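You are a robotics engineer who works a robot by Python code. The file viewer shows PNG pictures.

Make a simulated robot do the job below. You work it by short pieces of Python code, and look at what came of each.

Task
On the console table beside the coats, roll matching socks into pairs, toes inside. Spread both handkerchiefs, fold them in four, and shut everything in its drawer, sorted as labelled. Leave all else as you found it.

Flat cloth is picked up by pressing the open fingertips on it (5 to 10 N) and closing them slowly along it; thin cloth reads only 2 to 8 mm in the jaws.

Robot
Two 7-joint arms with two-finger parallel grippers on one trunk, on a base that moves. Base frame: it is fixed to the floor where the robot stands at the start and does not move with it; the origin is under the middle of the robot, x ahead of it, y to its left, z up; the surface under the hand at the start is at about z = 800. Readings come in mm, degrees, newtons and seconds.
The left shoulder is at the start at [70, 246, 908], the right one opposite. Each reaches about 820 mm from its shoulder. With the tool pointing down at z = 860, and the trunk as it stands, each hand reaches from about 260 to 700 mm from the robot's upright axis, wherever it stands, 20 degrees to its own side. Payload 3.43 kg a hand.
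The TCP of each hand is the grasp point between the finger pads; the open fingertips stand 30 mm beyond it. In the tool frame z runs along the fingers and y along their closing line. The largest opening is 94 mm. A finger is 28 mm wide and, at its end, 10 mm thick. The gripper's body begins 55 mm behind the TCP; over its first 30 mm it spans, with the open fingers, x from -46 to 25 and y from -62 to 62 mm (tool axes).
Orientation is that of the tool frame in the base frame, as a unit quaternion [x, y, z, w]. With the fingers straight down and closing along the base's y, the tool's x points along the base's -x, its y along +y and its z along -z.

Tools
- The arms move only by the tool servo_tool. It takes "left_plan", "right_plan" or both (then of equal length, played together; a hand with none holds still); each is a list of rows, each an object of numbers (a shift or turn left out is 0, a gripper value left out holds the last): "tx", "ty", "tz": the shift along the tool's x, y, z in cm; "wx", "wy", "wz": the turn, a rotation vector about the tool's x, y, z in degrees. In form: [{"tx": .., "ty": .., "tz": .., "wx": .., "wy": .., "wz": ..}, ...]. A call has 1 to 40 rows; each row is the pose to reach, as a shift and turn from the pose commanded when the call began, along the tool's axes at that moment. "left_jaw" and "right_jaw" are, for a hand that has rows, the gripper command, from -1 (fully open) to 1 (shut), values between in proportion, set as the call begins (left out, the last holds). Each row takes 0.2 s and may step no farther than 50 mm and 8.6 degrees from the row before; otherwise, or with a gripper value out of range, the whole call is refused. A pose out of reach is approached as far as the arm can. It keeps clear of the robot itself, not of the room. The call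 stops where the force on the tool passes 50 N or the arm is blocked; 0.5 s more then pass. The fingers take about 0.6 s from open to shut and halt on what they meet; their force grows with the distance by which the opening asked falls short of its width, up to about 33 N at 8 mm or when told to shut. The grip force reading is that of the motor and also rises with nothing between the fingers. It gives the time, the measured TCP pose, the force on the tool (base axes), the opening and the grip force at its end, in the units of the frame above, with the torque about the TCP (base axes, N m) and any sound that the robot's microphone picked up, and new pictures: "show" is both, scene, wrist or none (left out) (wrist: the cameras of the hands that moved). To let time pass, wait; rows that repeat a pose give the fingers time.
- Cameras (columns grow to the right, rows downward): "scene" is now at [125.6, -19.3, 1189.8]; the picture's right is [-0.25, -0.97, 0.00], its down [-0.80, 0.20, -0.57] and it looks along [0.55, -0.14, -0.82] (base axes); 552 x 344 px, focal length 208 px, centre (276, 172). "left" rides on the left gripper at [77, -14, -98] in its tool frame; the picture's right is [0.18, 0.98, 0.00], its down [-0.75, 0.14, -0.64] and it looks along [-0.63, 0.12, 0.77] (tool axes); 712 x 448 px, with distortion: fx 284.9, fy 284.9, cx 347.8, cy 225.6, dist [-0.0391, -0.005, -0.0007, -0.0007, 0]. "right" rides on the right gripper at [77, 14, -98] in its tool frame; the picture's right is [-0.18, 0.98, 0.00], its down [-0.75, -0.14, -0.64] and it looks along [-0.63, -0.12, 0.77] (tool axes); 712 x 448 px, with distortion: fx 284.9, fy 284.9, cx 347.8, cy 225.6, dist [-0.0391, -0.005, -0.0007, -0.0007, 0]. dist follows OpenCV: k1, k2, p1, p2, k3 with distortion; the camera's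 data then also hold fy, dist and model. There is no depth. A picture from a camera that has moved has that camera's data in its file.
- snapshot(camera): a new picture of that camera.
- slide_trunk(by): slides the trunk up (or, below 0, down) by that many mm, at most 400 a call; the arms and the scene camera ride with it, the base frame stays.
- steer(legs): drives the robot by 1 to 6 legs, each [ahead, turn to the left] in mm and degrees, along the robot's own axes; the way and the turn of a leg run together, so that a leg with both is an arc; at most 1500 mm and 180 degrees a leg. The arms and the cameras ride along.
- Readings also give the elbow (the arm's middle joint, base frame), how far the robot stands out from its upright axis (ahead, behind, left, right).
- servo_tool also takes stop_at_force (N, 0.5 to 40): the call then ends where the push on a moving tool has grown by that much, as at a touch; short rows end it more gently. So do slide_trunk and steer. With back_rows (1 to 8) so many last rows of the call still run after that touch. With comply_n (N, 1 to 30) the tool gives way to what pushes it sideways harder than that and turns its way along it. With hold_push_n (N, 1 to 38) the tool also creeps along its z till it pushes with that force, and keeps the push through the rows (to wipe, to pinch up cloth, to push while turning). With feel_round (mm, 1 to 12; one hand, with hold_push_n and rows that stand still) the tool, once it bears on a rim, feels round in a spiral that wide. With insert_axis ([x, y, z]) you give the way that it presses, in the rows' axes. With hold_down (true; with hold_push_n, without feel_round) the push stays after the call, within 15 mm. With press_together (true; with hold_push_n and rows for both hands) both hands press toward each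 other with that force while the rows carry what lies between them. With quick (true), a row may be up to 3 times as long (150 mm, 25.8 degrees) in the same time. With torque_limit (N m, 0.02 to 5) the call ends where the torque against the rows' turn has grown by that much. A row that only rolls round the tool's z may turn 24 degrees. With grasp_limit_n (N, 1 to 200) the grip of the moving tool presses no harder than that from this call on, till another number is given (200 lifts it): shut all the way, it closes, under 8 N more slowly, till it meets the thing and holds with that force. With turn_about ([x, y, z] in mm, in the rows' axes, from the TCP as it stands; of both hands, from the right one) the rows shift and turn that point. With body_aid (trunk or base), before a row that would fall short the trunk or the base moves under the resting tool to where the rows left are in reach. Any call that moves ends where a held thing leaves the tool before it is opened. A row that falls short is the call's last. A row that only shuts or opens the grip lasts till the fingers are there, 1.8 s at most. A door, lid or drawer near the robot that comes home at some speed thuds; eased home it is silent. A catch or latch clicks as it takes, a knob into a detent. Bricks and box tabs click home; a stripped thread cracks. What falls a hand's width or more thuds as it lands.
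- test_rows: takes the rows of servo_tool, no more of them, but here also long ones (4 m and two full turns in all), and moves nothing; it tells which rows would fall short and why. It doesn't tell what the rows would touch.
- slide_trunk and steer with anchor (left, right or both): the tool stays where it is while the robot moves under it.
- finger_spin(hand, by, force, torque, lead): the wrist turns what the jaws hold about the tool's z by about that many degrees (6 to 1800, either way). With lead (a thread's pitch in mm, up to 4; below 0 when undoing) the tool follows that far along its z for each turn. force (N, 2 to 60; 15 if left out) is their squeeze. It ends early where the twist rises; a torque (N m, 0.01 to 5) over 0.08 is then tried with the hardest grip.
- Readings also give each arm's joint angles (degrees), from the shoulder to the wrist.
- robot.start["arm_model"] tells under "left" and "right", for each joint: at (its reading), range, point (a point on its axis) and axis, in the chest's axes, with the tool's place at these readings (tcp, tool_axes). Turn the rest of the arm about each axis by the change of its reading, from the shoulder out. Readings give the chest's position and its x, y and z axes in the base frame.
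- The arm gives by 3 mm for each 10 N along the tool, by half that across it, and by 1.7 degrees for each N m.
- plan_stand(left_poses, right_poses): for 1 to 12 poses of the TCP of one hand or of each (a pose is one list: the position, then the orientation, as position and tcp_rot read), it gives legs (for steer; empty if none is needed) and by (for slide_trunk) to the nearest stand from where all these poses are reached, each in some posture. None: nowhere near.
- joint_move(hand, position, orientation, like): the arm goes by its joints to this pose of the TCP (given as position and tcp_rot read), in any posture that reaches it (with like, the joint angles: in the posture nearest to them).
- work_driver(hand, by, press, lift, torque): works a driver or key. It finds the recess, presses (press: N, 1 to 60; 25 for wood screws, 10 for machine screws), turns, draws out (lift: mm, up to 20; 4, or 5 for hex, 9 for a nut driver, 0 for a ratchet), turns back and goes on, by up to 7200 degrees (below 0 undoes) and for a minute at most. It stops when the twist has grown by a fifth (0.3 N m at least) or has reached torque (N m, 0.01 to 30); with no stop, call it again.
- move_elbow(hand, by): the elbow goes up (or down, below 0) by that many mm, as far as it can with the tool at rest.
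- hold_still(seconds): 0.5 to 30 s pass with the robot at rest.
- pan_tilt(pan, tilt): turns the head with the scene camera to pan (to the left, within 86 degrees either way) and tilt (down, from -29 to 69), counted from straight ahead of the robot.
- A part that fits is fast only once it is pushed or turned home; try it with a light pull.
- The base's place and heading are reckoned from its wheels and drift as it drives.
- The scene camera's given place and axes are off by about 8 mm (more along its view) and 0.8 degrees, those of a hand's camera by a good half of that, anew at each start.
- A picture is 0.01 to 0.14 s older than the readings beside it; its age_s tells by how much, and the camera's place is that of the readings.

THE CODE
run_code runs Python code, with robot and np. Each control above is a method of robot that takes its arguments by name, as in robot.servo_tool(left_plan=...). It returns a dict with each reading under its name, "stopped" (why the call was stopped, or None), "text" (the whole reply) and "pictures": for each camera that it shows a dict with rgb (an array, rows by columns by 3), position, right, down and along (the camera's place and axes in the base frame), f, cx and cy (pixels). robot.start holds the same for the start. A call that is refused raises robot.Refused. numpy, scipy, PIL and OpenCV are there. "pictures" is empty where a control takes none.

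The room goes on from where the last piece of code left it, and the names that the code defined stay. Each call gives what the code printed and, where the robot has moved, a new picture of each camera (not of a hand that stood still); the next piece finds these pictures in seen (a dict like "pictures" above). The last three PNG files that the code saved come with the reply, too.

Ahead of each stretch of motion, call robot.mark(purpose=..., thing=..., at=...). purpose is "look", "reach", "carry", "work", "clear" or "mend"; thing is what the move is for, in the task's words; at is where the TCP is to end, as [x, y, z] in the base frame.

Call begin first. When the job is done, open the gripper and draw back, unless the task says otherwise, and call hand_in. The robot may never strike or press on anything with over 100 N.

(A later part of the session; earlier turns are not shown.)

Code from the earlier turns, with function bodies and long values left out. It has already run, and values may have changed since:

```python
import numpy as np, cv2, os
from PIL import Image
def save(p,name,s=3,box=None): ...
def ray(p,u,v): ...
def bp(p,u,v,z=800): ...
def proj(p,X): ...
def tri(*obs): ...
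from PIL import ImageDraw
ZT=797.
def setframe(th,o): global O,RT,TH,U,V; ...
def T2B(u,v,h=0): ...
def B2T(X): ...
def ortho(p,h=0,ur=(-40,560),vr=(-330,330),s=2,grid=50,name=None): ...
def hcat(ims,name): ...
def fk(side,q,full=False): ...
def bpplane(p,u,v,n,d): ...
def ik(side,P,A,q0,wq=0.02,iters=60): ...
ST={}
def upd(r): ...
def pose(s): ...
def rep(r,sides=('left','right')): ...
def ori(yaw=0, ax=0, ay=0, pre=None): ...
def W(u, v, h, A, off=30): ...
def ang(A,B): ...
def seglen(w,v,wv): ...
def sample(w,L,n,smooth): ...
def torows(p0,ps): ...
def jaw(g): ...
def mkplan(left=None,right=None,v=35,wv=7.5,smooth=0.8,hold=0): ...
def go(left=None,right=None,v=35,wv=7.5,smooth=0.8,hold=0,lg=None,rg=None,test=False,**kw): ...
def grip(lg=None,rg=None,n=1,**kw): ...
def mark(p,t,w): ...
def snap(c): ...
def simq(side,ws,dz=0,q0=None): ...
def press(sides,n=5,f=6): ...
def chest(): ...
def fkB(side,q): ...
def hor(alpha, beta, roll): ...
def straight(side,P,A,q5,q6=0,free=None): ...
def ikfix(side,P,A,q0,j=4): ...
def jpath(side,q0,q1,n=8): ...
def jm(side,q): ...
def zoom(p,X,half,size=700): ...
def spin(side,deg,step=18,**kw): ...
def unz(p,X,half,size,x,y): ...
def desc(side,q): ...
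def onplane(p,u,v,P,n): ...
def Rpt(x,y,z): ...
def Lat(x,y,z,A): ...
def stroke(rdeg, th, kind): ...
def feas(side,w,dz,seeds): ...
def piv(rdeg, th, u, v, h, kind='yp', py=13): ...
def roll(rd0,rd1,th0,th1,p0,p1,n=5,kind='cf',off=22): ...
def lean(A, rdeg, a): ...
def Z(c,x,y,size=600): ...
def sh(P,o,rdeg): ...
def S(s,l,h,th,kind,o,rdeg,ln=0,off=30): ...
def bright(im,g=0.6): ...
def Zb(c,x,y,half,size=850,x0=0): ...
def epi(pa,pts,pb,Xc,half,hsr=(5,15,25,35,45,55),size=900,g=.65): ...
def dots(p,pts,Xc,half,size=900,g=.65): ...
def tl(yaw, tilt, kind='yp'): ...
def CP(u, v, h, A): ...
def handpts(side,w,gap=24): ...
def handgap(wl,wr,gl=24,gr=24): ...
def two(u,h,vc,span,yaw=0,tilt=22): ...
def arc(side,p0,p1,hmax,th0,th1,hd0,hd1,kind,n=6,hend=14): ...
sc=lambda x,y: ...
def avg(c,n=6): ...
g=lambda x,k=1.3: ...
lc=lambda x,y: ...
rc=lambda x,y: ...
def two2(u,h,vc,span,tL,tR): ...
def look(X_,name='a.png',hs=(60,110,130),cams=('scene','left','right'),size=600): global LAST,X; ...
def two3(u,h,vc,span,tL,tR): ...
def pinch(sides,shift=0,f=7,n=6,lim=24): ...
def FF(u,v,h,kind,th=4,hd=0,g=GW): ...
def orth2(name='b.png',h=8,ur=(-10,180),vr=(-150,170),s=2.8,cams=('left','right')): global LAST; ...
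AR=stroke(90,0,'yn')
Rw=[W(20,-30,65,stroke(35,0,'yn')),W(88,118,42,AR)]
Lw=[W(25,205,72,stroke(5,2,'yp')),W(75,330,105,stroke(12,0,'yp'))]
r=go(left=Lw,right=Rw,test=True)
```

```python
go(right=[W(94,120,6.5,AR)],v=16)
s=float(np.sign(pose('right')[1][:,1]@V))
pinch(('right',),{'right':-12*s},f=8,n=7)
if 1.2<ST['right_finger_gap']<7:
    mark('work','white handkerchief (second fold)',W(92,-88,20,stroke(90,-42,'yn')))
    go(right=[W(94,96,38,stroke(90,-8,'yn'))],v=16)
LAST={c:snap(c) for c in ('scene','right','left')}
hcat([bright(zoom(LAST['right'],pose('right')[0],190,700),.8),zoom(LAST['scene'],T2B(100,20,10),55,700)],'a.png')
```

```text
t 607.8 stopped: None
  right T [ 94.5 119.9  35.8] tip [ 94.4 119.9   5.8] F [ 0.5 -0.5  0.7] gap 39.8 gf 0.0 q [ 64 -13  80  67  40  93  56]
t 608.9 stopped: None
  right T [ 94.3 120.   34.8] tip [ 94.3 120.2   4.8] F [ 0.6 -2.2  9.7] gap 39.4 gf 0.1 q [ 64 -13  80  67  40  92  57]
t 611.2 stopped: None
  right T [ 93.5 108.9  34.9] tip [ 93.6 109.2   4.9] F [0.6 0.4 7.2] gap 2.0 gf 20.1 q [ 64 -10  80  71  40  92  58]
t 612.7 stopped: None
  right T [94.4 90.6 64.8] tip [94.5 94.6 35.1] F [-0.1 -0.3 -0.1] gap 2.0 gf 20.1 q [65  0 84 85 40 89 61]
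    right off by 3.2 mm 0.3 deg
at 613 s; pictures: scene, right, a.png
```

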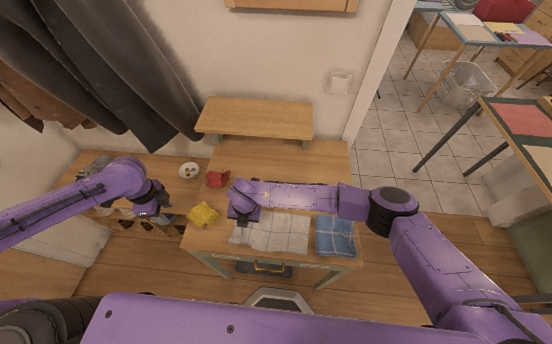

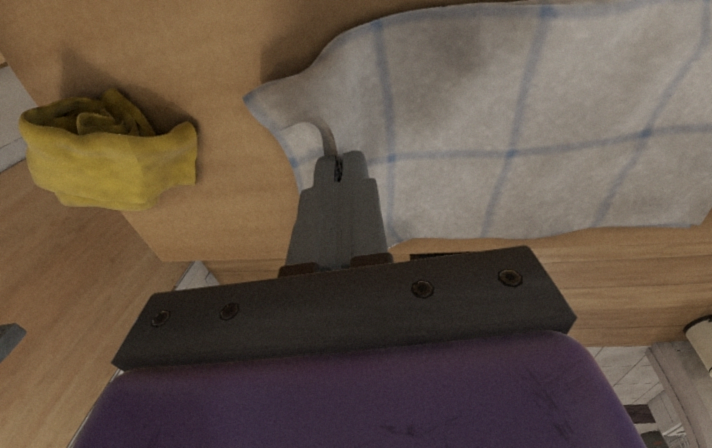

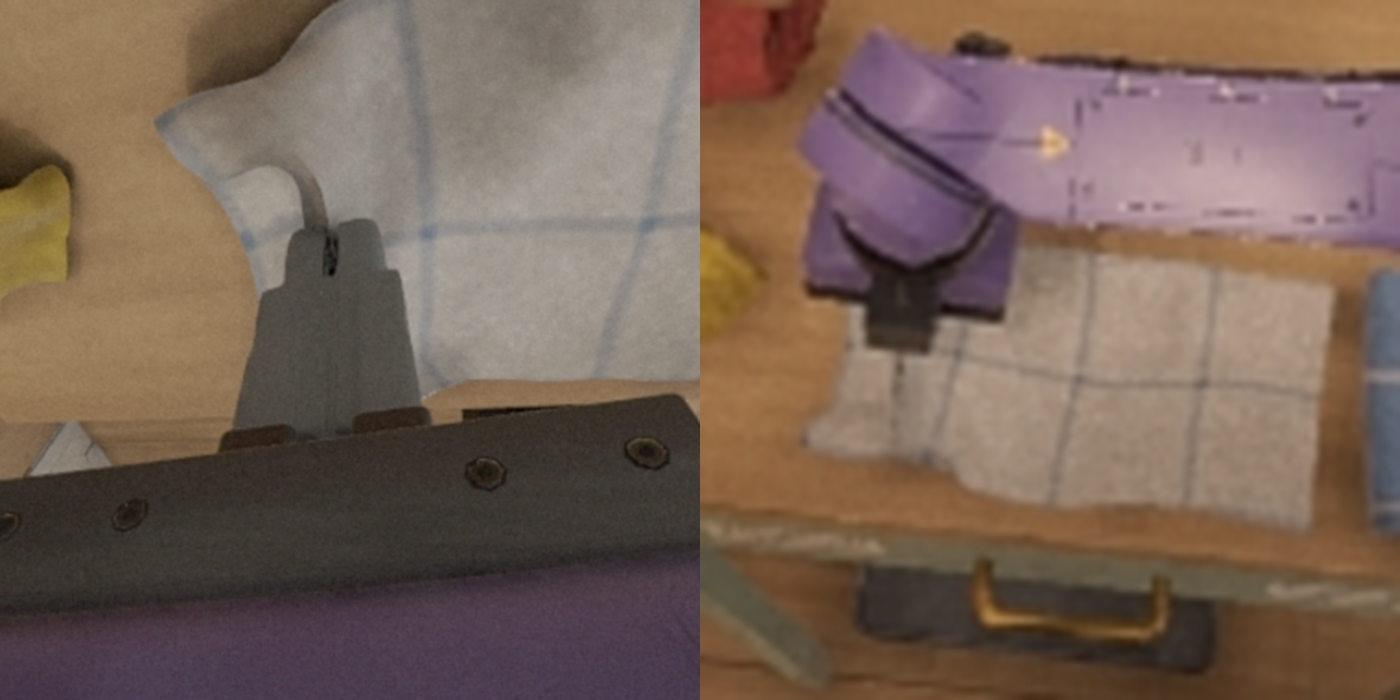

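```python
im=Image.fromarray(g(avg('right',3),1.5)).crop((180,20,480,280)).resize((1200,1040),Image.LANCZOS);d=ImageDraw.Draw(im)
q=(proj(LAST['right'],[T2B(u,148,5) for u in range(30,165,15)])-[180,20])*4
for x,y in q:d.ellipse([x-5,y-5,x+5,y+5],outline='cyan')
im.save('a.png')
Image.fromarray(g(avg('left',3),1.5)).crop((240,180,420,300)).resize((1080,720),Image.LANCZOS).save('b.png')
```

```text
at 613 s; pictures: a.png, b.png
```

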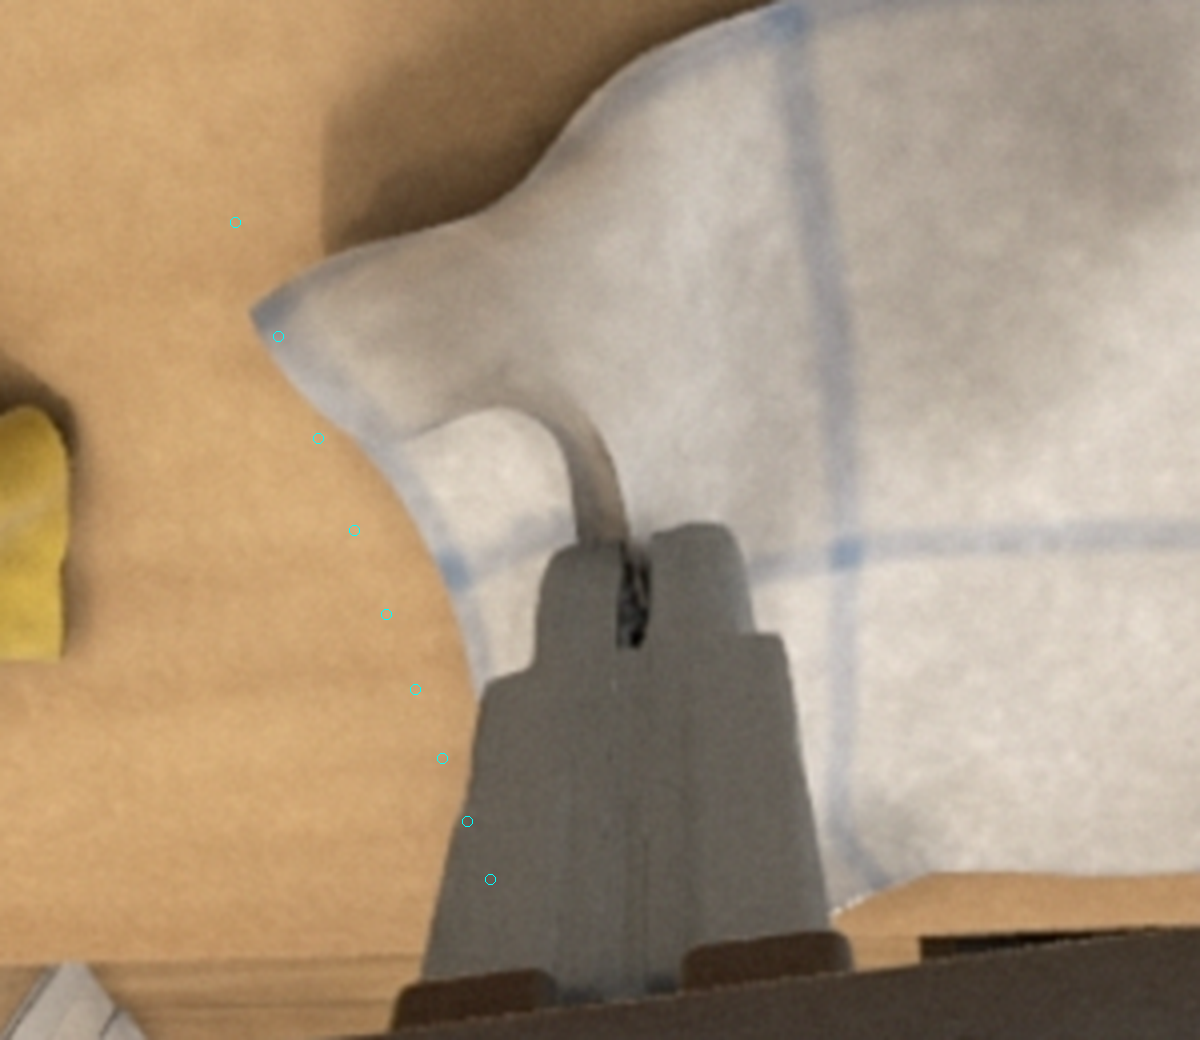

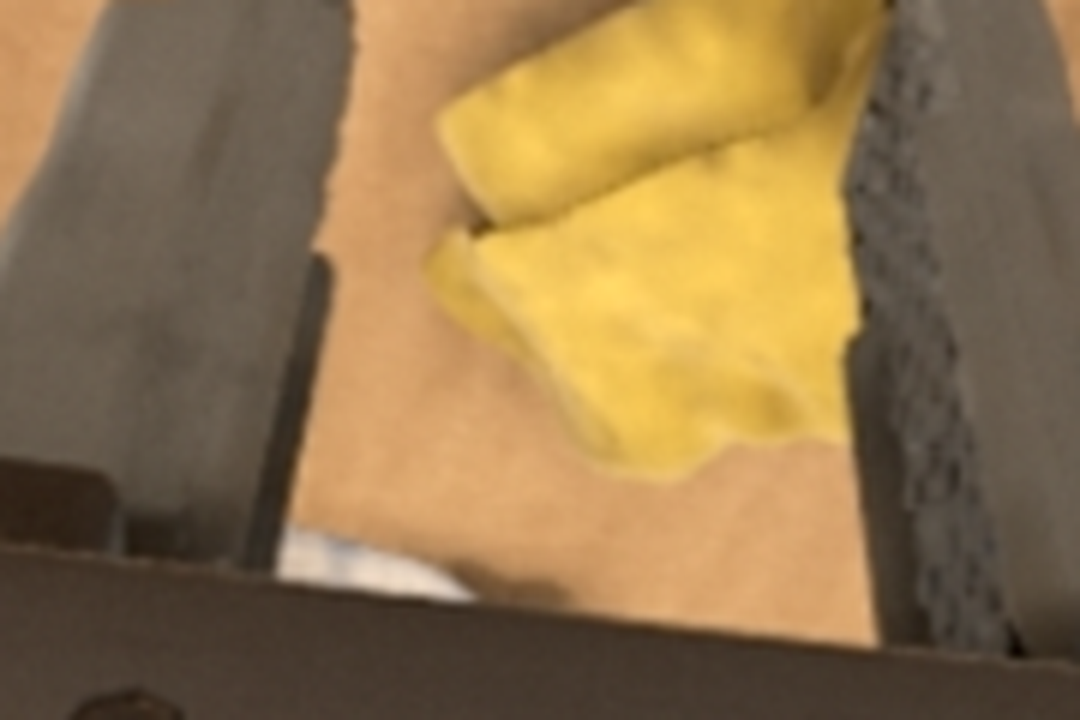

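```python
Rw=[W(94,65,66,stroke(90,-20,'yn')),W(93,10,84,stroke(90,-34,'yn')),W(92,-50,68,stroke(90,-45,'yn')),W(91,-82,36,stroke(90,-48,'yn'))]
r=go(right=Rw,test=True)
if 'every row' in r['text']:
    go(right=Rw,v=24,wv=7)
    LAST={c:snap(c) for c in ('scene','right','left')}
    hcat([bright(zoom(LAST['right'],pose('right')[0],190,700),.8),zoom(LAST['scene'],T2B(100,-60,10),40,700)],'a.png')
```

```text
9 rows: every row is in reach
t 615.5 stopped: None
  right T [  92.3 -104.2   55.8] tip [ 92.2 -81.9  35.7] F [-1.9 -0.5  0.3] gap 2.0 gf 20.3 q [ 38  54 104 113  77  44  26]
at 616 s; pictures: scene, right, a.png
```

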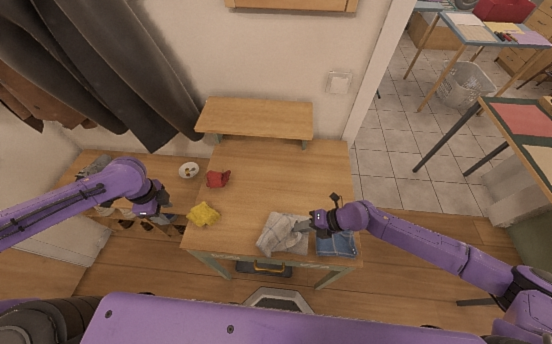

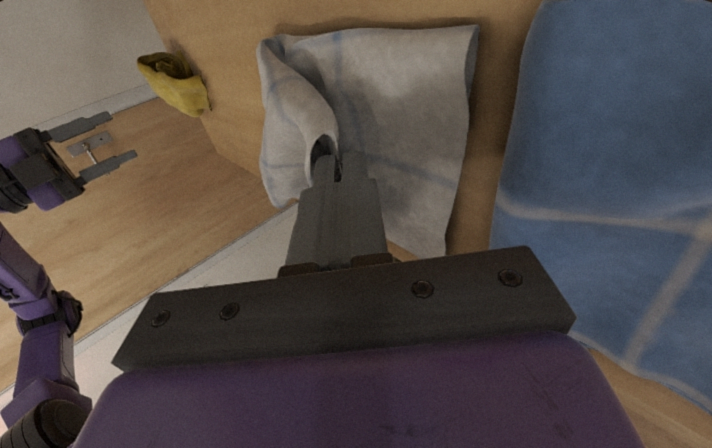

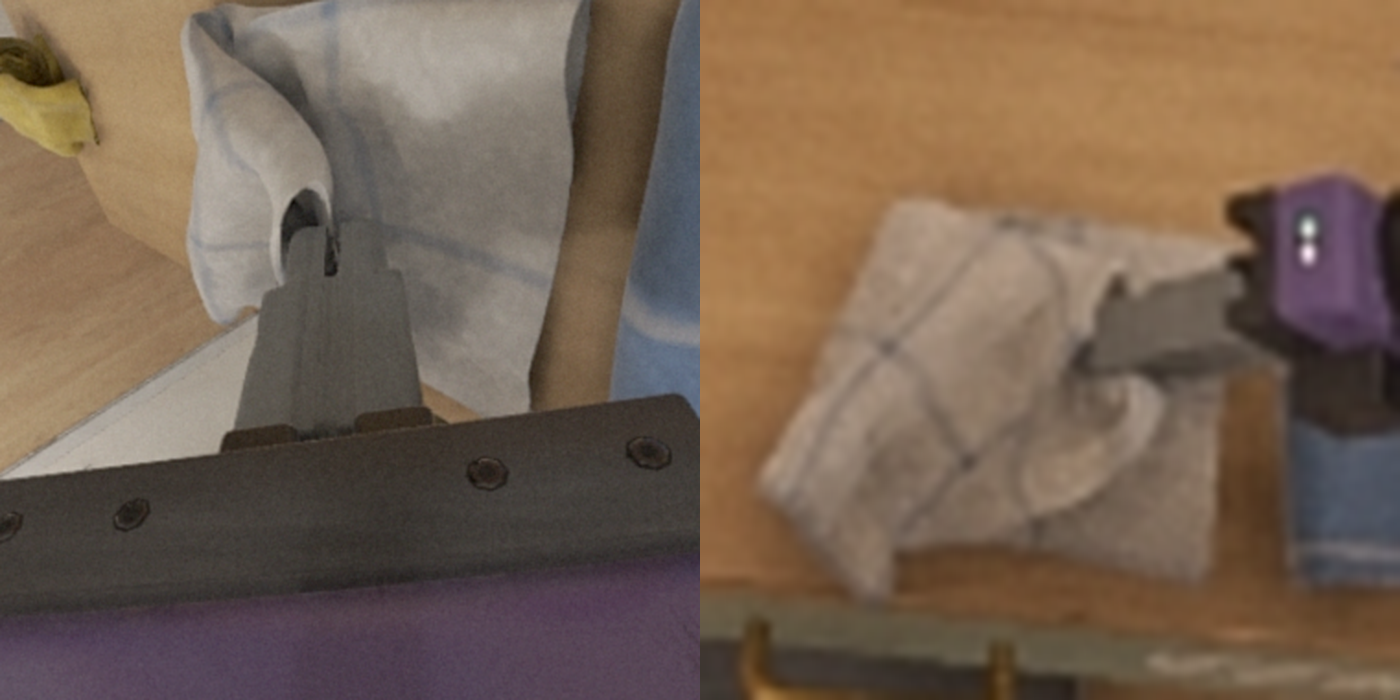

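```python
ps=dict(LAST['scene']);ps['rgb']=g(avg('scene',10),1.2)
i1,_=ortho(ps,h=10,ur=(-30,190),vr=(-170,80),s=4,grid=20)
i2=Image.fromarray(ps['rgb']).crop((248,202,322,262)).resize((1085,880),Image.LANCZOS)
hcat([i1,i2],'a.png')
Image.fromarray(g(avg('right',4),1.6)).crop((230,10,500,280)).resize((1080,1080),Image.LANCZOS).save('b.png')
```

```text
at 616 s; pictures: b.png
```

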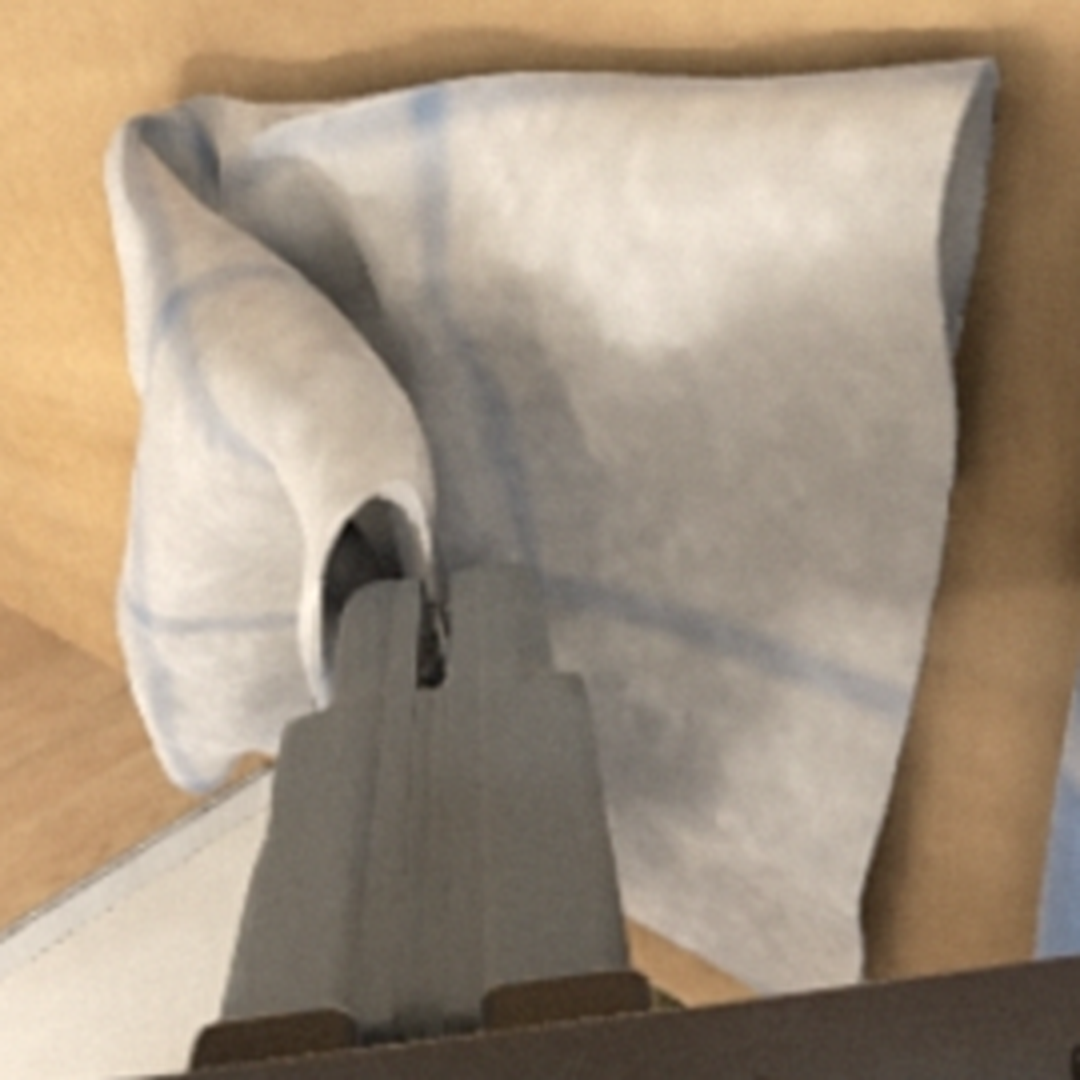

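View a.png

```text
The path a.png is not an absolute path, it should start with `/`. Maybe you meant /a.png?
```

```python
import os;print(os.getcwd())
hcat([i1,i2],'c.png')
```

```text
/workdir/runs/start0
at 616 s; pictures: none, as the robot has not moved
```

```python
i1.save('a.png');i2.save('b.png')
```

```text
at 616 s; pictures: a.png, b.png
```

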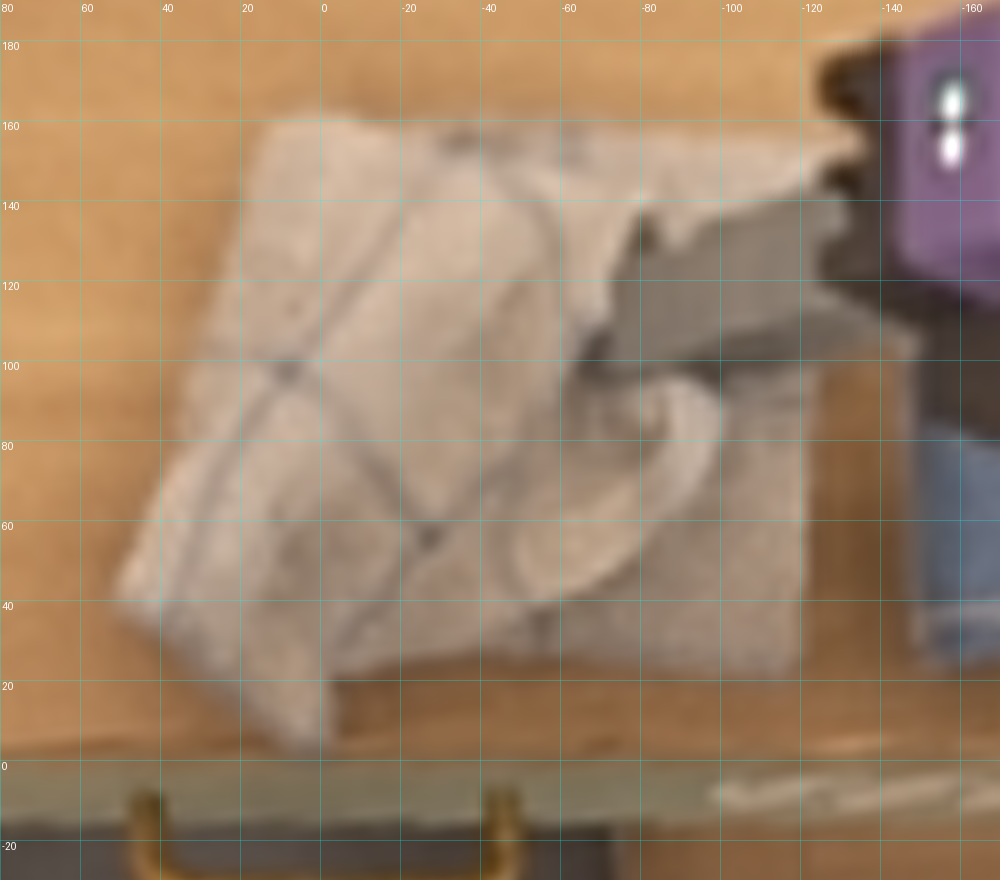

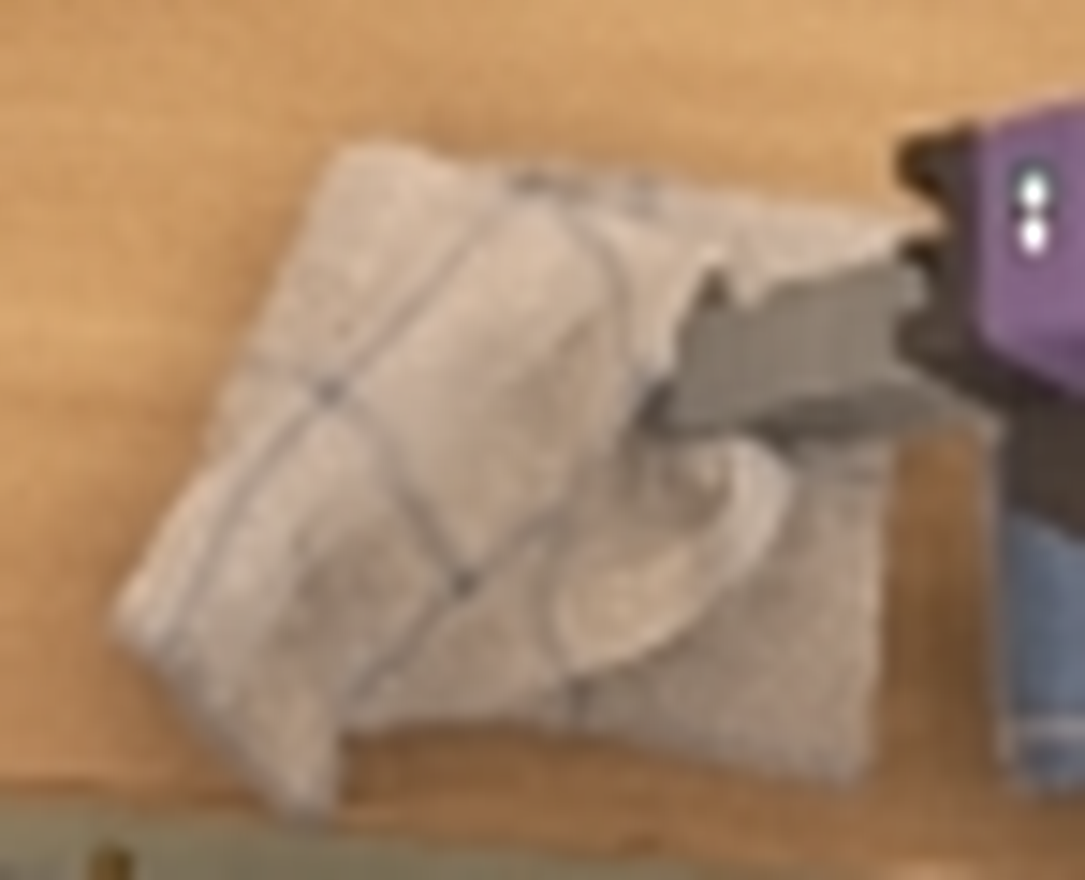

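```python
go(right=[W(90,-90,22,stroke(90,-48,'yn'))],v=14)
Rw=[W(89,-98,24,stroke(90,-46,'yn')),W(86,-122,26,stroke(90,-38,'yn')),W(95,-150,75,stroke(90,-26,'yn'))]
Lw=[W(50,250,100,stroke(35,0,'yp')),W(25,130,90,stroke(65,0,'yp')),W(2,15,65,tl(0,6,'yp'))]
simq('left',Lw);print(handgap(Lw[-1],Rw[-1],40,16))
r=go(left=Lw,right=Rw,test=True)
if 'every row' in r['text']:
    mark('clear','white handkerchief (inner layer)',Rw[-1])
    grip(rg=16)
    go(right=Rw[:2],v=16,wv=6)
    mark('mend','white handkerchief (lagging corner)',Lw[-1])
    go(left=Lw,right=Rw[2:],v=40,wv=8,lg=36)
    orth2(cams=('scene','left','right'),s=2.4,vr=(-170,90),ur=(-30,190),h=10)
```

```text
t 616.5 stopped: None
  right T [  89.5 -111.7   42.2] tip [ 89.3 -89.5  22.1] F [-2.1 -0.4  0. ] gap 2.0 gf 20.2 q [ 37  54 104 112  79  43  23]
left [ 95  87  61 137 -82 -88  24] err 0 0 elbow [-163.5  488.9  420.9] wrist [ 49.9 250.1 320. ]
left [ 92  60  61 140 -86 -86  83] err 0 0 elbow [-41.  439.3 423.2] wrist [ 24.9 130.1 310. ]
left [ 85  30  63 134 -94 -88 136] err 0 0 elbow [ 53.8 322.3 396.8] wrist [-21.   15.1 283.8]
85.47767753562545
12 rows: every row is in reach
t 617.1 stopped: None
  right T [  89.2 -111.7   42. ] tip [ 89.3 -89.4  21.9] F [-2.  -0.6  0.2] gap 16.0 gf 0.0 q [ 37  55 104 112  79  43  24]
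t 618.4 stopped: None
  right T [  86.6 -141.2   49.7] tip [  86.8 -122.5   26.2] F [-1.9  0.   0.1] gap 16.0 gf 0.0 q [ 42  59 101 117  67  50  33]
t 621.5 stopped: None
  left T [-0.2 15.2 93.9] tip [ 2.9 15.3 64.1] F [0.3 0.5 0.2] gap 35.8 gf 0.2 q [ 83  31  65 133 -94 -91 136]
  right T [  94.5 -162.6  102.2] tip [  94.5 -149.5   75.2] F [-1.2 -1.2 -0.3] gap 16.0 gf 0.1 q [ 54  60  99 124  57  69  40]
at 621 s; pictures: scene, right, left, b.png
```

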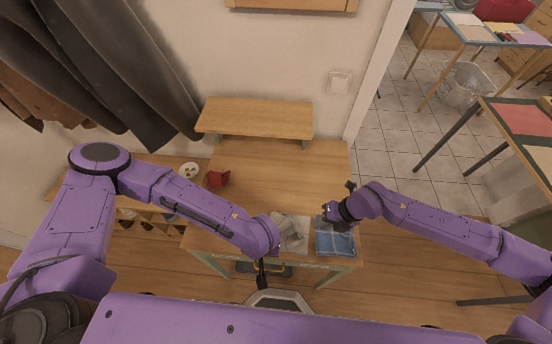

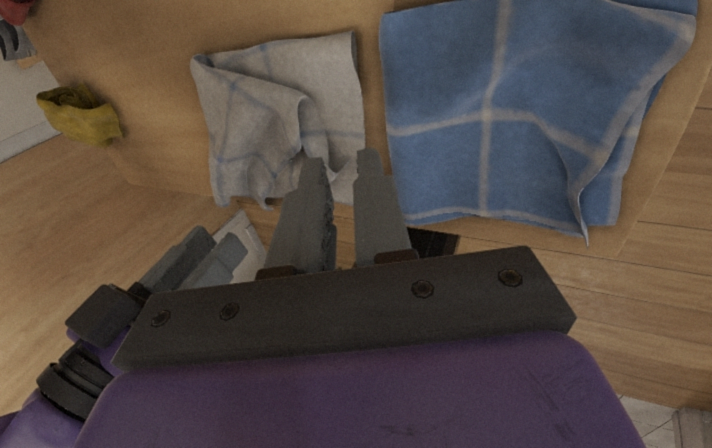

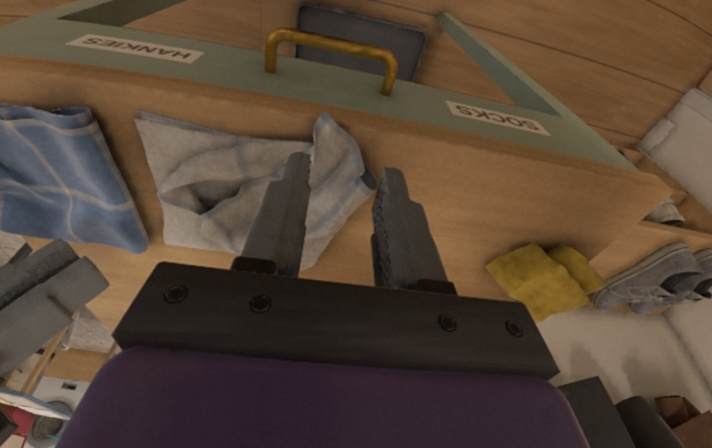

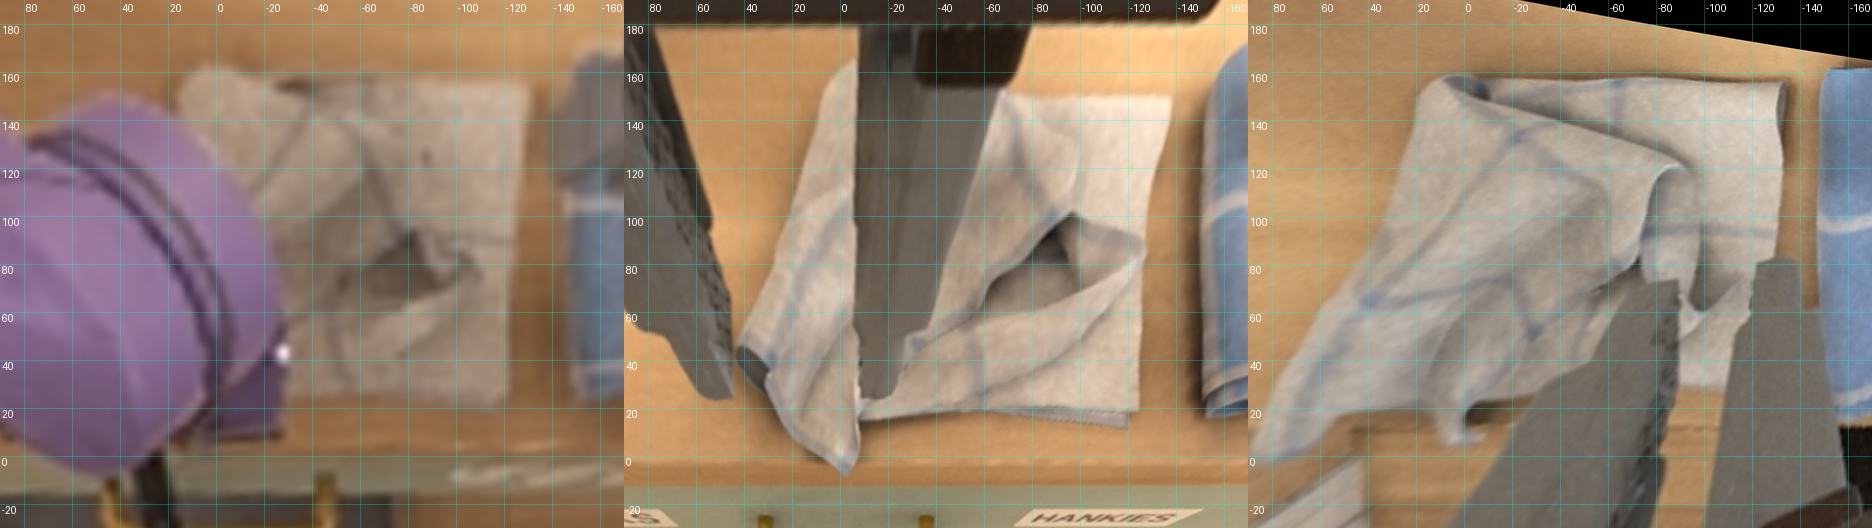

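```python
Image.fromarray(LAST['left']['rgb']).crop((120,90,400,290)).resize((1400,1000),Image.LANCZOS).rotate(180).save('a.png')
Image.fromarray(LAST['right']['rgb']).crop((170,15,400,235)).resize((1150,1100),Image.LANCZOS).save('b.png')
```

```text
at 621 s; pictures: a.png, b.png
```

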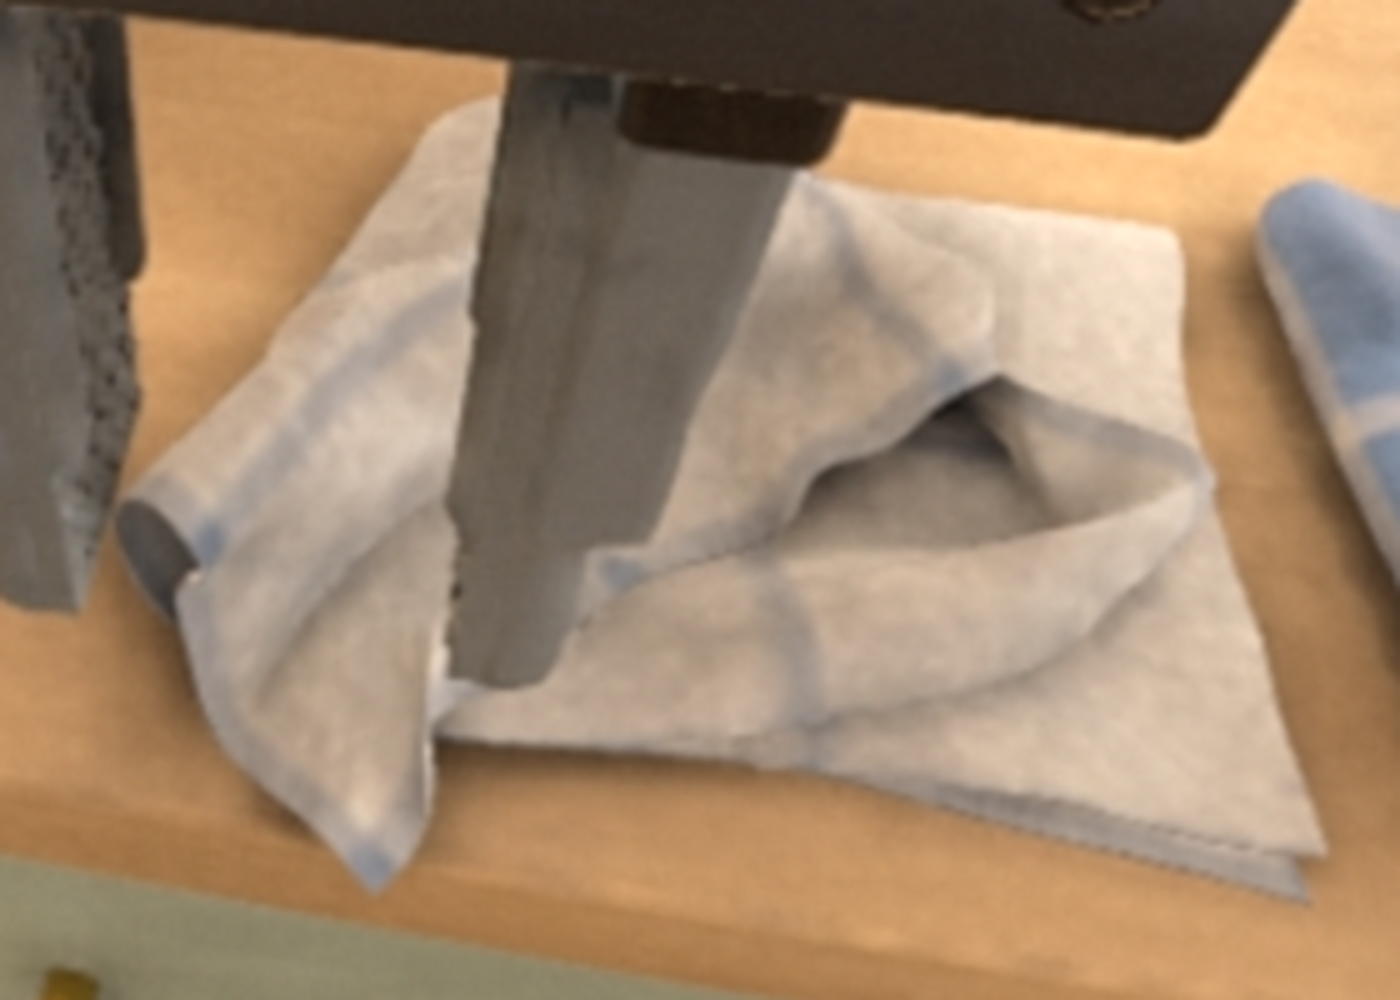

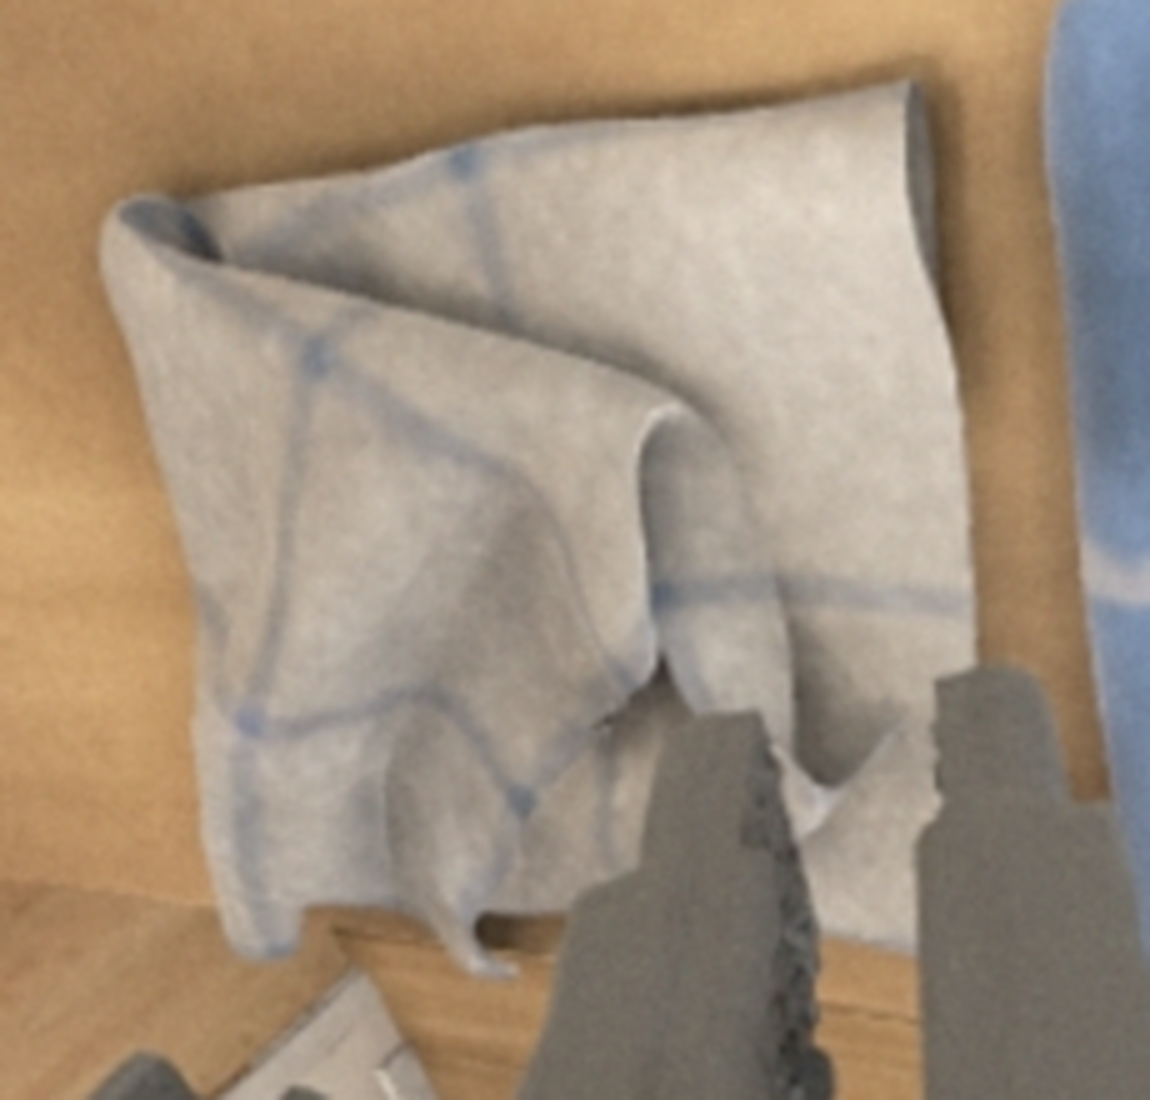

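```python
pl,pr=LAST['left'],LAST['right']
lc=lambda x,y:(pl,400-x/5,290-y/5)
rc=lambda x,y:(pr,170+x/5,15+y/5)
for n,obs in dict(inner=[lc(1205,480),rc(820,815)],mid=[lc(950,378),rc(635,680)],outer=[lc(378,880),rc(510,970)],hemq=[lc(620,572),rc(522,800)],near1=[lc(210,545),rc(265,950)],fr=[lc(1175,232),rc(910,82)],pk=[lc(1000,378),rc(660,650)],top=[lc(990,265),rc(680,405)]).items():
    Xp,e=tri(*obs);print(n,B2T(Xp),np.round(e,1))
print(B2T(bp(*lc(1320,852),z=ZT+7)),B2T(bp(*lc(1308,900),z=ZT+5)))
```

```text
inner [  66.5 -110.5   29. ] [1.5 1.5]
mid [ 85.3 -79.5  24.3] [1.1 1.1]
outer [-0.8 -0.5  2.8] [2.7 2.7]
hemq [ 50.1 -30.6   8.9] [2. 2.]
near1 [25.2 27.6 35.4] [3.7 3.7]
fr [ 153.4 -136.    10.1] [3.6 3.6]
pk [ 89.2 -86.9  23.5] [2.7 2.7]
top [123.4 -95.3  17.1] [0.5 0.5]
[  21.6 -125.3    7. ] [  15.4 -122.9    5. ]
at 621 s; pictures: none, as the robot has not moved
```

```python
ALo=tl(15,20,'yp');ARi=stroke(15,0,'yn')
Lw=[CP(-6,6,40,ALo),CP(-3,4,22,ALo)];Rw=[W(78,-125,62,stroke(50,-8,'yn')),W(64,-104,42,ARi)]
Rg=W(64,-104,14,ARi);Rp=W(34,-116,14,stroke(-22,0,'yn'));Lg=CP(-2,3,5,ALo)
simq('left',Lw+[Lg]);simq('right',Rw+[Rg,Rp])
print(handgap(Lw[-1],Rw[-1],32,32),handgap(Lg,Rg,32,32),handgap(Lg,Rp,4,16))
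r=go(left=Lw,right=Rw,test=True)
```

```text
left [  75   22   62  132 -103 -109  169] err 0 0 elbow [ 56.9 285.9 347.8] wrist [-67.3 -10.3 249.9]
left [  73   22   61  129 -106 -107  167] err 0 0 elbow [ 54.5 283.1 337.9] wrist [-64.4 -12.4 231.9]
left [  72   21   60  126 -109 -105  166] err 0 0 elbow [ 51.9 280.6 328.9] wrist [-63.4 -13.4 214.9]
right [ 57  44  94 126  26  97  92] err 0 0 elbow [ -21.1 -473.5  309. ] wrist [  58.2 -148.4  279.9]
right [ 52  34  96 118  20 110 121] err 0 0 elbow [  -8.6 -431.5  277.6] wrist [  64.  -103.9  262. ]
right [ 49  34  95 115  18 106 122] err 0 0 elbow [ -15.7 -428.6  266.2] wrist [  64.1 -104.   234. ]
right [ 40  37 101 121   9 112 155] err 0 0 elbow [ -48.4 -441.4  243.4] wrist [  34.1 -116.   234. ]
13.665182763942576 12.44056090578293 1.2031363823629058
13 rows: every row is in reach
at 621 s; pictures: scene
```

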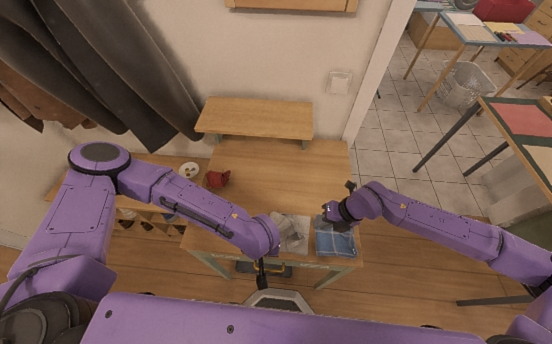

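```python
Lw=[W(-8,50,60,tl(0,10,'yp'))]
print(handgap(Lw[-1],Rp,36,16))
mark('mend','white handkerchief (inner corner)',Rg)
go(left=Lw,right=Rw,v=30,wv=8,rg=32,lg=30)
look(T2B(60,-100,20),hs=(30,90,110))
```

```text
41.886883524928685
t 624.4 stopped: None
  left T [-13.3  50.1  89.9] tip [-8.1 50.1 60.3] F [-0.2 -0.1  0.2] gap 29.9 gf 0.0 q [  83   38   60  140 -104  -91  139]
  right T [  64.  -104.1   71.8] tip [  63.9 -104.1   41.8] F [ 0.9 -0.4  0.3] gap 32.0 gf 0.0 q [ 51  34  97 118  19 111 120]
at 624 s; pictures: scene, right, left, a.png
```

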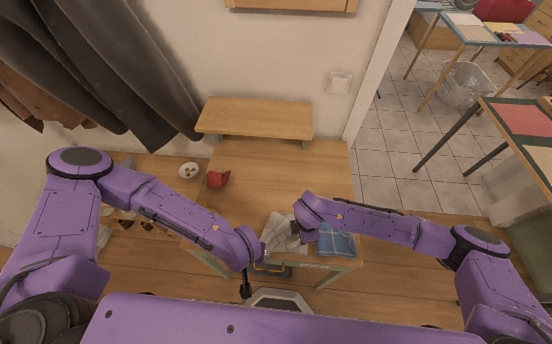

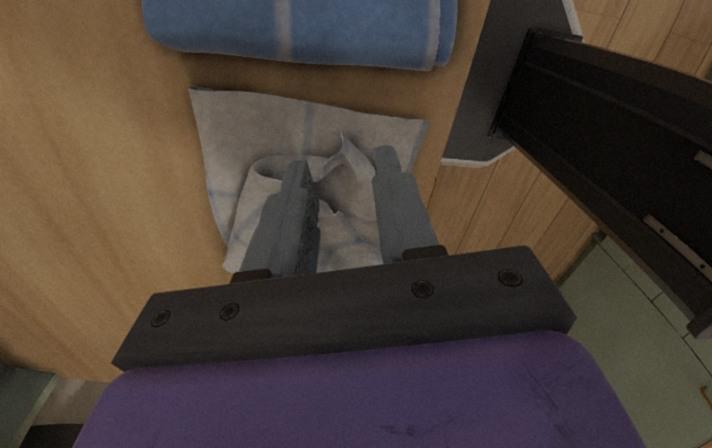

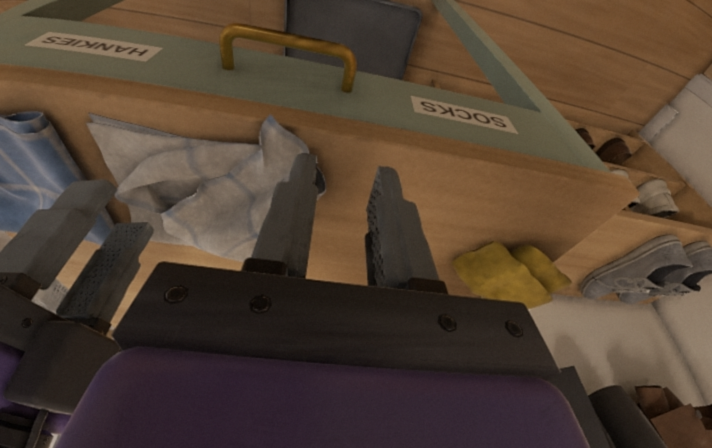

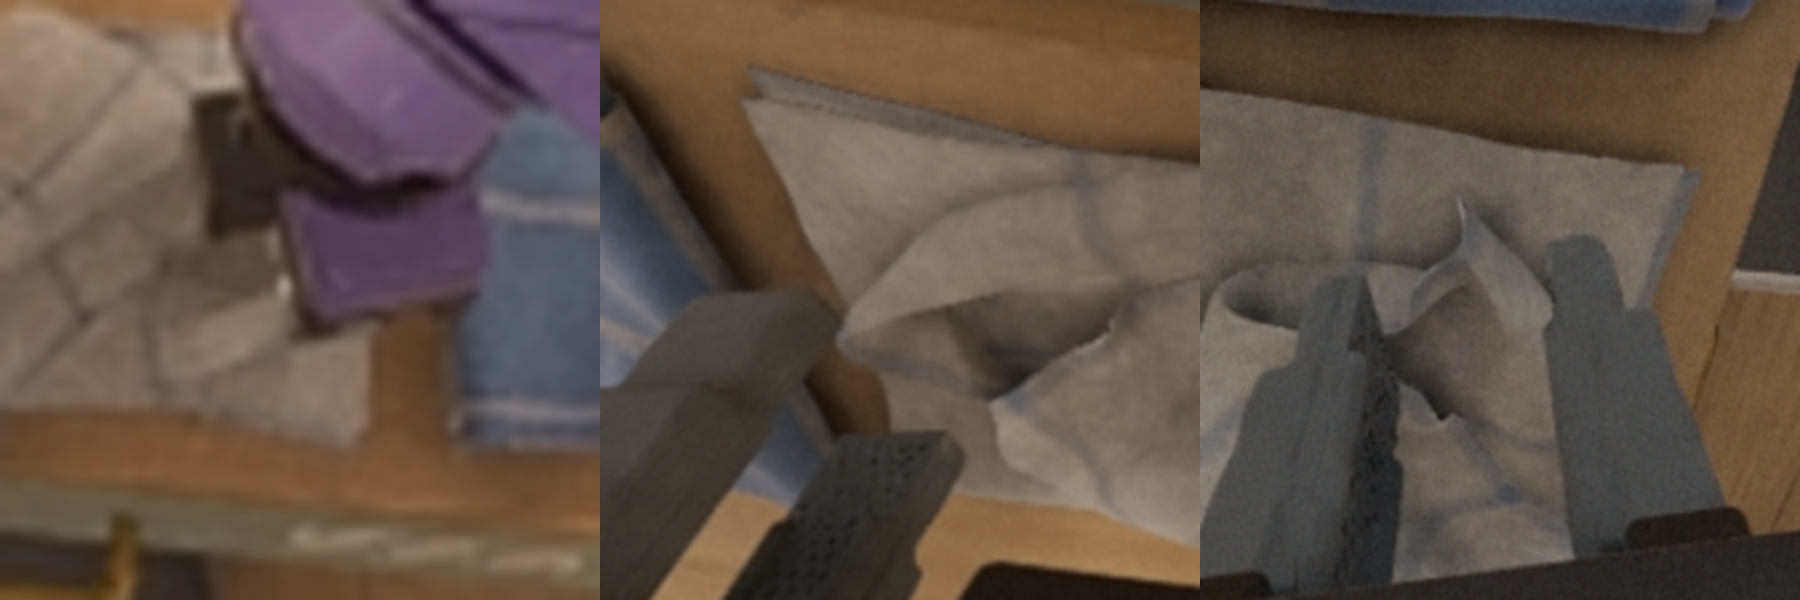

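```python
Image.fromarray(g(avg('right',4),1.7)).crop((230,90,440,280)).resize((1260,1140),Image.LANCZOS).save('a.png')
Image.fromarray(g(avg('left',4),1.5)).crop((80,95,340,275)).resize((1430,990),Image.LANCZOS).rotate(180).save('b.png')
Xp,e=tri(Z('left',838,340),Z('right',1461,200));print(B2T(Xp),e)
```

```text
[  72.3 -120.7   21.5] [2.6186095359695756, 2.618609535969563]
at 624 s; pictures: a.png, b.png
```

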